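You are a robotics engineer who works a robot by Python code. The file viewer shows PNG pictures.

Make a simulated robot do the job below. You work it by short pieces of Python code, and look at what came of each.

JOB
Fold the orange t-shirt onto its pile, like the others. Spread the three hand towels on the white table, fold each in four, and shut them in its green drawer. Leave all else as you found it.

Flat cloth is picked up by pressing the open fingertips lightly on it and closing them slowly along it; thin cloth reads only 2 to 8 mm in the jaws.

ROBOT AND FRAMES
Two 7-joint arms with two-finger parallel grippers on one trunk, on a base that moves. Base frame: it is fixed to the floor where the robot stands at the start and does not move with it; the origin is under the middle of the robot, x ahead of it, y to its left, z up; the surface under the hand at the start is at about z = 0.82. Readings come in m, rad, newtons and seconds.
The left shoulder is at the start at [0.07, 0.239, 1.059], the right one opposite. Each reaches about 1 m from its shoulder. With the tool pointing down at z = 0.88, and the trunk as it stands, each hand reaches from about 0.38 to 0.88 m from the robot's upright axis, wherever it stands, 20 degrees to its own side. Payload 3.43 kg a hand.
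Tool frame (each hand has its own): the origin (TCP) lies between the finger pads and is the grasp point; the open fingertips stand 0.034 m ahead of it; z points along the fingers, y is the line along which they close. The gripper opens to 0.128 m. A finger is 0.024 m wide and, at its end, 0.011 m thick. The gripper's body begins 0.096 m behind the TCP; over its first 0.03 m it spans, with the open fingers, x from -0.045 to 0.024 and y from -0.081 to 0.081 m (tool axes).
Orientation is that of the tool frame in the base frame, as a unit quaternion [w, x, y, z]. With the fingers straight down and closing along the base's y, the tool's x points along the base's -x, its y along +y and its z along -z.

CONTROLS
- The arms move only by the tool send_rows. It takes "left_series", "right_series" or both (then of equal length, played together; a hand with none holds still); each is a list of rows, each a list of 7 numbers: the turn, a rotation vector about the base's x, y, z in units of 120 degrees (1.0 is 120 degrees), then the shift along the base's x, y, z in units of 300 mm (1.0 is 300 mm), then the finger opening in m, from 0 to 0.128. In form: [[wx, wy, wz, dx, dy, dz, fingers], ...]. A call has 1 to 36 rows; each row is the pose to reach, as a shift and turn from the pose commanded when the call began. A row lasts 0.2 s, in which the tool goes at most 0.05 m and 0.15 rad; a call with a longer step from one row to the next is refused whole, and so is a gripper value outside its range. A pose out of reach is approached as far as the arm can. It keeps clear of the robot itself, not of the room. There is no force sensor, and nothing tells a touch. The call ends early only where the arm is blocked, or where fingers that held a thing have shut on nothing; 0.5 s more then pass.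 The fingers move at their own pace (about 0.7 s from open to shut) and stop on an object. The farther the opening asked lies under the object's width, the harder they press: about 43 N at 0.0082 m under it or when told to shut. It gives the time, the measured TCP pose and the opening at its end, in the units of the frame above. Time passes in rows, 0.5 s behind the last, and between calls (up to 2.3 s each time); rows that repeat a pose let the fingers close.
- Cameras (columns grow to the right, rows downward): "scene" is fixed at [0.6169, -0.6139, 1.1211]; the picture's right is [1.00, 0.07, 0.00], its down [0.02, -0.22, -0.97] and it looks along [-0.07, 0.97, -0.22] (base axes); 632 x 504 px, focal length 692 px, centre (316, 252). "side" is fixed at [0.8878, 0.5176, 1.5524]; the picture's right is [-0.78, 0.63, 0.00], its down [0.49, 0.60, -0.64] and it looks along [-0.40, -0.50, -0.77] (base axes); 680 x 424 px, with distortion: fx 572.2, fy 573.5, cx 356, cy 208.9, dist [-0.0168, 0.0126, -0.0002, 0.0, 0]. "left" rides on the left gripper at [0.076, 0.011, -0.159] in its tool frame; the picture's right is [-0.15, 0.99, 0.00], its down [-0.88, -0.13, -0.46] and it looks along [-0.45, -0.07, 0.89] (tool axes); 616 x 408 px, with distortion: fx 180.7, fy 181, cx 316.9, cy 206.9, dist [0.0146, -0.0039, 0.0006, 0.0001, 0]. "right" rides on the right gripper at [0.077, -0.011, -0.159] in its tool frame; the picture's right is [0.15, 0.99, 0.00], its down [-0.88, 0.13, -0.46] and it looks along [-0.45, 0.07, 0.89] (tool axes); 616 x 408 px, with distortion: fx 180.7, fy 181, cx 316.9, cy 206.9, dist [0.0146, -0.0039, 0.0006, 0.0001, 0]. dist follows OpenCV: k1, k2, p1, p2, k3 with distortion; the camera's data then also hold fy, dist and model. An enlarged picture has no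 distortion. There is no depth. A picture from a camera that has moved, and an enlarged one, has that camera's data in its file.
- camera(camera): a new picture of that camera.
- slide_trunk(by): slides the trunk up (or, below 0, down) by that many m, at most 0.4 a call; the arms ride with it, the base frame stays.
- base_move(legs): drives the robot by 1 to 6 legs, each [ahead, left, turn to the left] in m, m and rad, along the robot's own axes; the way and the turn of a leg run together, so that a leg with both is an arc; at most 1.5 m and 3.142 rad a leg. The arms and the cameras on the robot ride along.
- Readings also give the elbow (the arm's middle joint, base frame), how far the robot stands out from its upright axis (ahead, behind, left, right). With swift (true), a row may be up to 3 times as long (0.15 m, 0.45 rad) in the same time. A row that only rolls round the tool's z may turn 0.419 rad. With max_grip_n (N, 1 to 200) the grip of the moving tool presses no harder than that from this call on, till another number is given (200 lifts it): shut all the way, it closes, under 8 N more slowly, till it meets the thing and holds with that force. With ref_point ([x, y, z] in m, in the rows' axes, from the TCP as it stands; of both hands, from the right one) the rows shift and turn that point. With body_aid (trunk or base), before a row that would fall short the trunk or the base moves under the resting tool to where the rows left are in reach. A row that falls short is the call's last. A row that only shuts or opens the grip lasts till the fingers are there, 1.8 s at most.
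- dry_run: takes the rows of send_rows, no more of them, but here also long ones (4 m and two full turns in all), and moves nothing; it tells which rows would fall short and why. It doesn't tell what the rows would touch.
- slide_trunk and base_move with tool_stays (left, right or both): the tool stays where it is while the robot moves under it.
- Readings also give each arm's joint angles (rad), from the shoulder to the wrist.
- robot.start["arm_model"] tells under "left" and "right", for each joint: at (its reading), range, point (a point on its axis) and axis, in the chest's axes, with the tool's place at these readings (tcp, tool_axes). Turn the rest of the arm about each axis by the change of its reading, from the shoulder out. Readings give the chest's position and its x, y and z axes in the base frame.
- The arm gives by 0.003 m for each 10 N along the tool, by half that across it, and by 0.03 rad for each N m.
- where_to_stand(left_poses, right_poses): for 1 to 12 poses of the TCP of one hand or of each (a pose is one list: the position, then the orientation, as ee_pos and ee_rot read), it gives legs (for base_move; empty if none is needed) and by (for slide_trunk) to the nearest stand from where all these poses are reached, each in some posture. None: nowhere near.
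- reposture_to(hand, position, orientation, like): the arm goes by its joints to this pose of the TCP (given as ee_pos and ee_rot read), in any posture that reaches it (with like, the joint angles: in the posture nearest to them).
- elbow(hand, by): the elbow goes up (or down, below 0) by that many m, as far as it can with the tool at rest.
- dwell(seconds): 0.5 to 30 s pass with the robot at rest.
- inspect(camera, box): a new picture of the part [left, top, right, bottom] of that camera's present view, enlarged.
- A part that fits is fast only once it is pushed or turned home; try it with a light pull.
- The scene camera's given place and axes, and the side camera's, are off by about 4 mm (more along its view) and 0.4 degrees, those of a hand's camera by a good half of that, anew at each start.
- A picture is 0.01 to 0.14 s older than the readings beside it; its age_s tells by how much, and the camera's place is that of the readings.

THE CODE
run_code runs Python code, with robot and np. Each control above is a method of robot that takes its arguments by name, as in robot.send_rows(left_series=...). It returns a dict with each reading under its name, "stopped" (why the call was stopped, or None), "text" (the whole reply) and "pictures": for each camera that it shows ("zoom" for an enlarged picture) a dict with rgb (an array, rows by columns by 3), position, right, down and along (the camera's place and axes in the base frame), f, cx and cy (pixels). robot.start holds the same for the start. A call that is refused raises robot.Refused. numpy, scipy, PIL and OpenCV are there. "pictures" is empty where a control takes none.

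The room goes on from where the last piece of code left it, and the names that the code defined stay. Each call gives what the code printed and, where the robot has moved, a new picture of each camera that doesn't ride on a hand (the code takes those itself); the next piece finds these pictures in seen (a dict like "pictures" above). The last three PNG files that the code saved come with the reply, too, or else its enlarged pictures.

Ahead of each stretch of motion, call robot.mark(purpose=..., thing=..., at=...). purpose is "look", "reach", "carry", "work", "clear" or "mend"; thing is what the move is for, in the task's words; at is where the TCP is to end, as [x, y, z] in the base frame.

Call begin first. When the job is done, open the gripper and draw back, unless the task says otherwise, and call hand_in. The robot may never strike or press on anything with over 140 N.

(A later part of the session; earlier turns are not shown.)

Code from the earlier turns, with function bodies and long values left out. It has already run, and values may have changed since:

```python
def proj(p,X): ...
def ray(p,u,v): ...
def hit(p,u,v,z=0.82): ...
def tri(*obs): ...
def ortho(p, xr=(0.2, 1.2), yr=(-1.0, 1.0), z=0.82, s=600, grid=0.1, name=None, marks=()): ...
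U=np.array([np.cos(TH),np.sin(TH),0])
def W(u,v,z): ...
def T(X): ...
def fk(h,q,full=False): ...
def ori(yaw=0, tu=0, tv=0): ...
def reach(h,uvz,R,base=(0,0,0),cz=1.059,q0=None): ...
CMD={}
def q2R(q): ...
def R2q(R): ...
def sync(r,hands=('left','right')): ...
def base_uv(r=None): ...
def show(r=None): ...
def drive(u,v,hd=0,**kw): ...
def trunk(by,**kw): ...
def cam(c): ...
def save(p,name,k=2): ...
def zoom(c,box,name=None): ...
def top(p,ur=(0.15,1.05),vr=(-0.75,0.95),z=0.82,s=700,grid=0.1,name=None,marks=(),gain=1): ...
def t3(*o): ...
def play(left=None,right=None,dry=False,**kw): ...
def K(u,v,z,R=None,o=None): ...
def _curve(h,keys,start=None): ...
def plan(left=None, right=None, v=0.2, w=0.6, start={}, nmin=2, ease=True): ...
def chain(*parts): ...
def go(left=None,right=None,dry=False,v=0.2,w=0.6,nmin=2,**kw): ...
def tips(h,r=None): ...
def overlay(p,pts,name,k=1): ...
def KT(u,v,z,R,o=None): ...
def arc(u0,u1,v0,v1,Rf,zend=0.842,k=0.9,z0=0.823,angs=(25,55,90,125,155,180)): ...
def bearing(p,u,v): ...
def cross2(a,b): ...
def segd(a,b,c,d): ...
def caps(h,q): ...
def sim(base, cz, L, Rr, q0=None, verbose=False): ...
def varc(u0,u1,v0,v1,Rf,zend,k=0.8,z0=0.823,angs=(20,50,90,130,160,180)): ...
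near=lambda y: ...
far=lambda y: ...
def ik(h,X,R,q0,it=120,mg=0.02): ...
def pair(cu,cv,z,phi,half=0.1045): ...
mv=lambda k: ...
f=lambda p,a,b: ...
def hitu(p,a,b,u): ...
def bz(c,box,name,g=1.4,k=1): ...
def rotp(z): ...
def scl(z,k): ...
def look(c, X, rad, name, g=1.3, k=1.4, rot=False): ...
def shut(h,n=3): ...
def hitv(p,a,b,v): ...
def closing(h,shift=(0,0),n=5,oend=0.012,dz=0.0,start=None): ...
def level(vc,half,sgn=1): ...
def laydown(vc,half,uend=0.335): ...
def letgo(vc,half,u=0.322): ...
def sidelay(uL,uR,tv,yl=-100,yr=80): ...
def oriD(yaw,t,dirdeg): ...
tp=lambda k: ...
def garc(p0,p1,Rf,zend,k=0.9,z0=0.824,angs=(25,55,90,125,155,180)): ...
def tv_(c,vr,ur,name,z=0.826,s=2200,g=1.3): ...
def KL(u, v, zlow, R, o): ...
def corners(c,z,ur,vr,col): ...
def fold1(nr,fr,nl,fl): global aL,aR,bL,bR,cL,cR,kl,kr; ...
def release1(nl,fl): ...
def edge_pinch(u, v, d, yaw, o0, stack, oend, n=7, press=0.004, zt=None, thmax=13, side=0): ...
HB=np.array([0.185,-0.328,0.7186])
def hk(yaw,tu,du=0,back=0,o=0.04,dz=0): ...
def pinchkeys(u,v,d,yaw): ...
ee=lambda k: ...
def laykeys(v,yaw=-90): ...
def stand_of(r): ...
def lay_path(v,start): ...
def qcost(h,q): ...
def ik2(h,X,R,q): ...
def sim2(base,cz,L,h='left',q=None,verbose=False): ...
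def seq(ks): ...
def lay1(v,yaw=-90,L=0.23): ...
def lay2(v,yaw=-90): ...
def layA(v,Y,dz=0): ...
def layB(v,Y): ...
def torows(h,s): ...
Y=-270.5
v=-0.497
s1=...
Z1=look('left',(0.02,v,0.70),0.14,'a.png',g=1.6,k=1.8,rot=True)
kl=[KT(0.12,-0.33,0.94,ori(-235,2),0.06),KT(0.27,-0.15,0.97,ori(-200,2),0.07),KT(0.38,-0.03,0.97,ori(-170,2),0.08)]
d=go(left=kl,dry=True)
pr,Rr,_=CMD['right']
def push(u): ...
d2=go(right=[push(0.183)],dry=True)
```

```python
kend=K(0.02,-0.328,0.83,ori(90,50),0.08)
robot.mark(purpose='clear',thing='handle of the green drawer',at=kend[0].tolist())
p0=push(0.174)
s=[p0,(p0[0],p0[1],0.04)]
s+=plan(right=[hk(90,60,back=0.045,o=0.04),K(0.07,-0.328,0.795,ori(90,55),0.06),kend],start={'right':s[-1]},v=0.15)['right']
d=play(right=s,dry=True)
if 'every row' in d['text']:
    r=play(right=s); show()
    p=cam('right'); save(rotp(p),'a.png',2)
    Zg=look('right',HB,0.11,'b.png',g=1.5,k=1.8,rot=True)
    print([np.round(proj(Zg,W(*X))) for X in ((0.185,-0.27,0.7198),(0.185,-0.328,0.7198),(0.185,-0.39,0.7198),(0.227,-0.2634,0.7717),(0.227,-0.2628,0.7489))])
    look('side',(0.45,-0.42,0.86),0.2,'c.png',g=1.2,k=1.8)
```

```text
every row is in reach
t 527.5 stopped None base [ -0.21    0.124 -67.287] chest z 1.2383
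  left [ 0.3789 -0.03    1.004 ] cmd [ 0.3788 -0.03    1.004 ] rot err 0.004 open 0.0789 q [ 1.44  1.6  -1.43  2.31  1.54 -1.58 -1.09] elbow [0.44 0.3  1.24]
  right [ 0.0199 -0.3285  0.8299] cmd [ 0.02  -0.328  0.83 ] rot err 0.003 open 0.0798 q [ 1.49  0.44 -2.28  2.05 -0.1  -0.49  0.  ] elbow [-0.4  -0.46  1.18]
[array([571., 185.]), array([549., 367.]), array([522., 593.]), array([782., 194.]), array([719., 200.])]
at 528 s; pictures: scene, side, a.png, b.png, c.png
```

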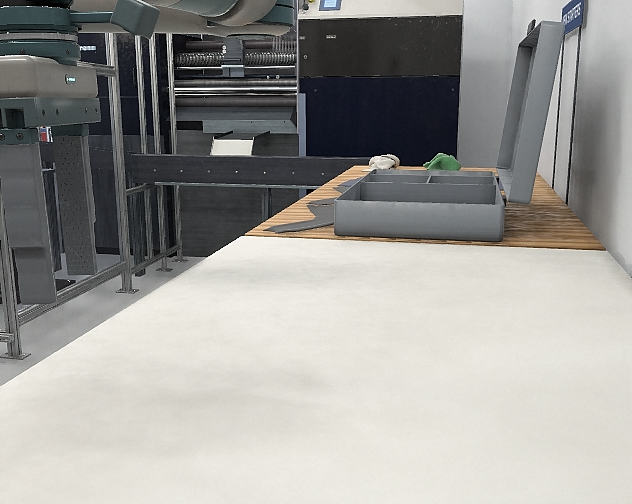

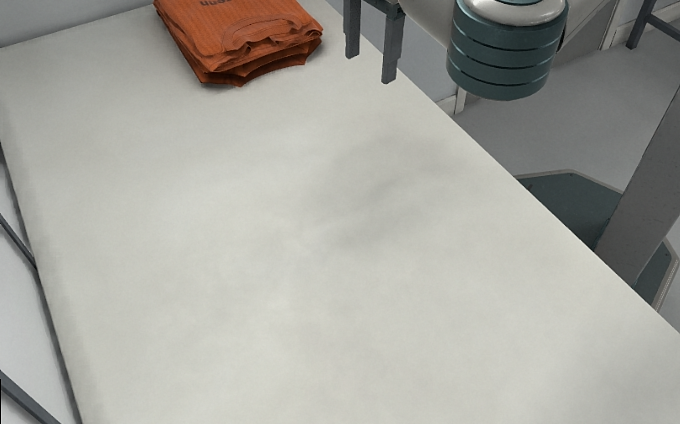

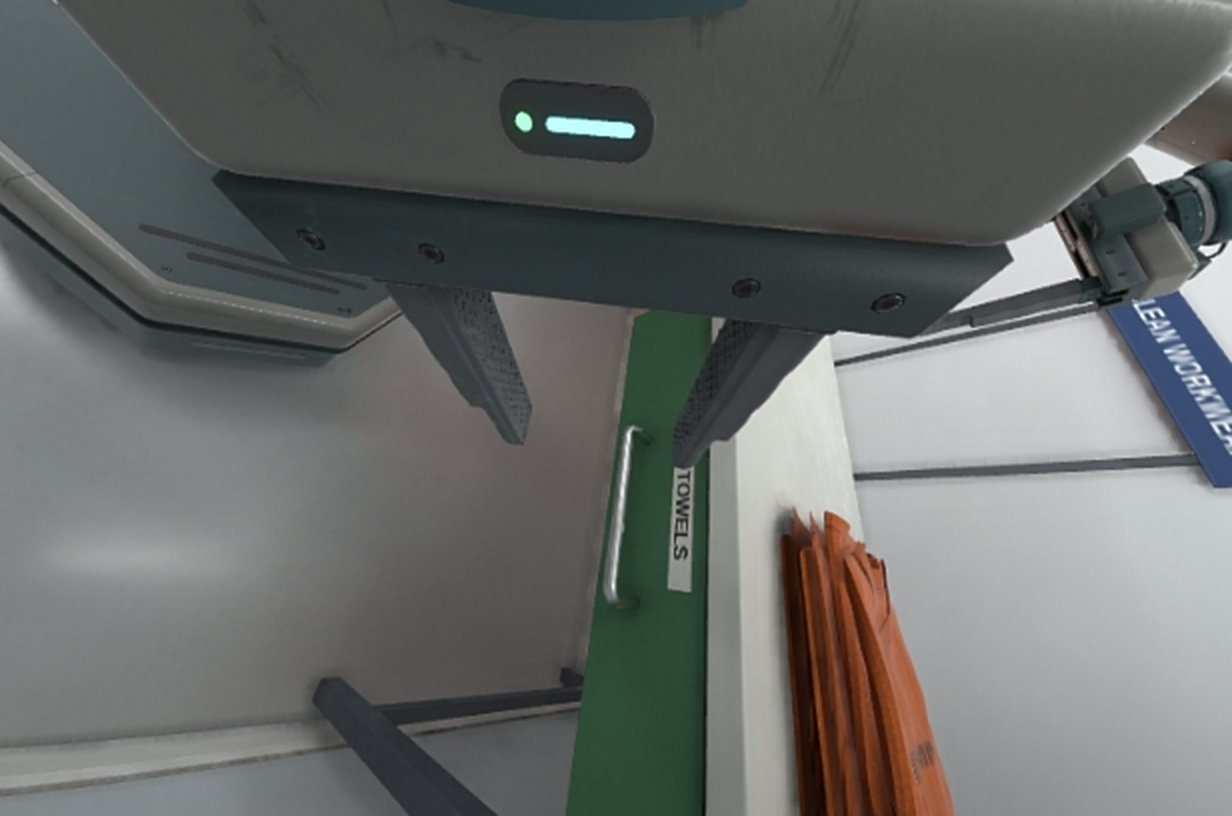

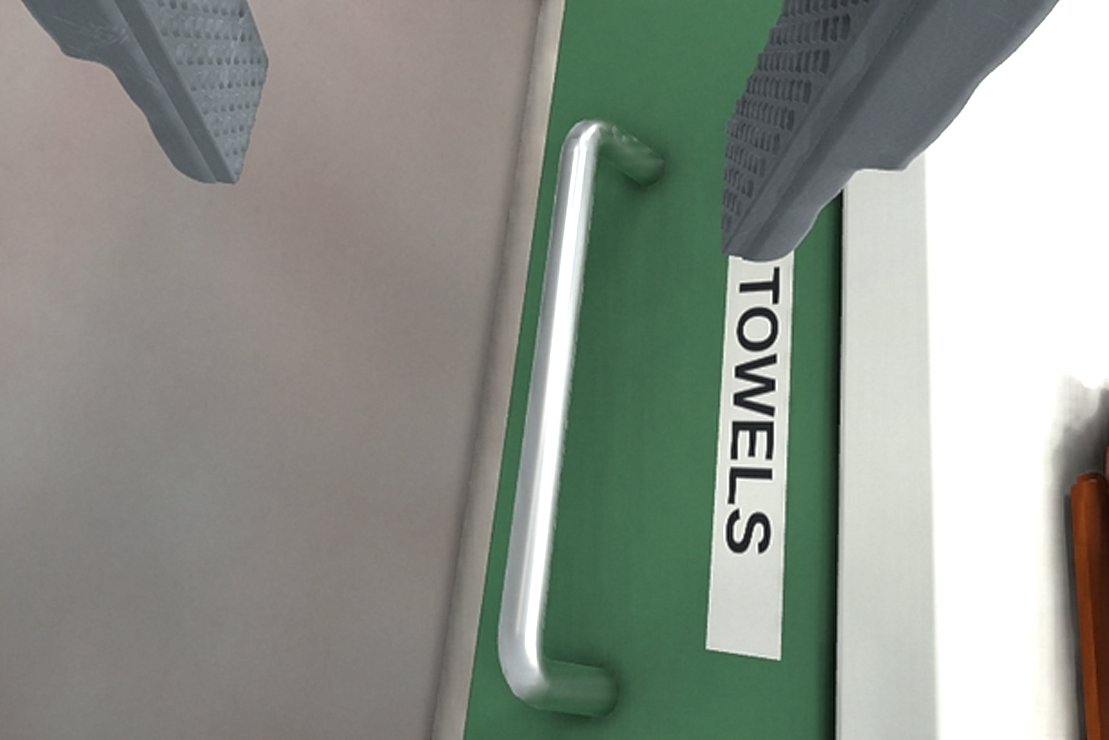

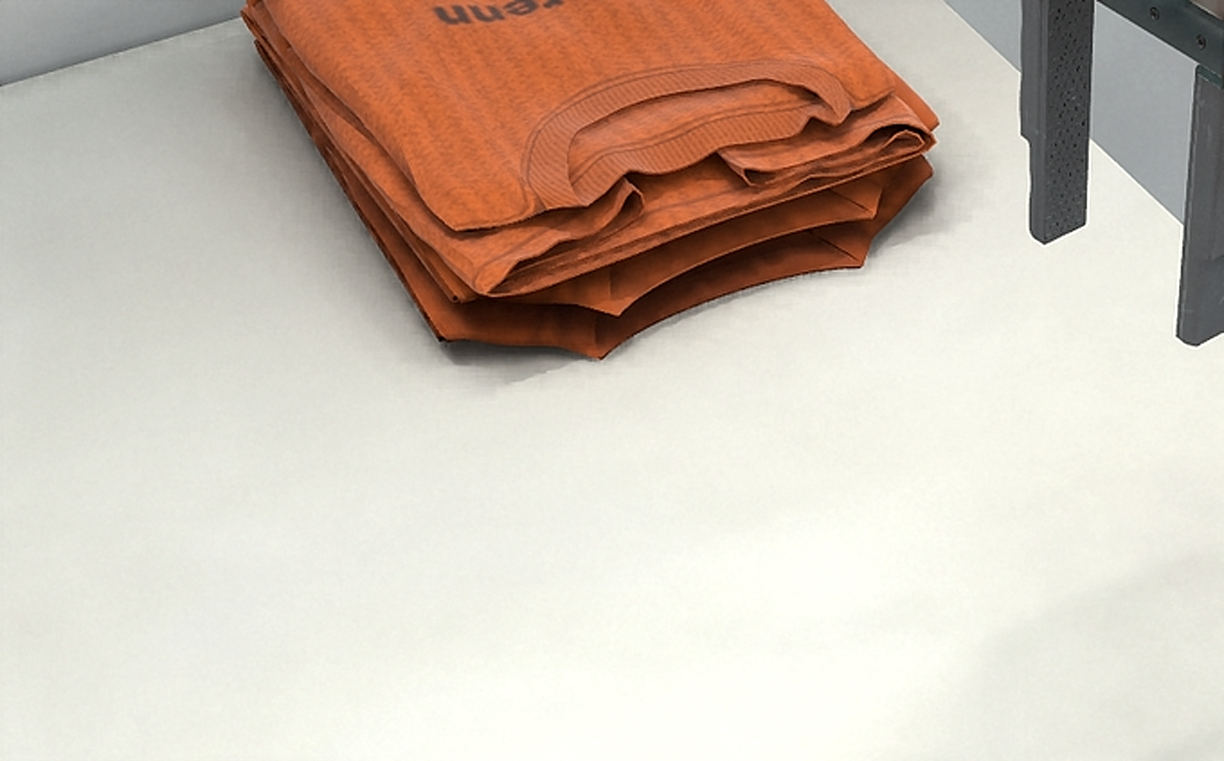

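Request:
hand_in()

```text
Handed in.
```

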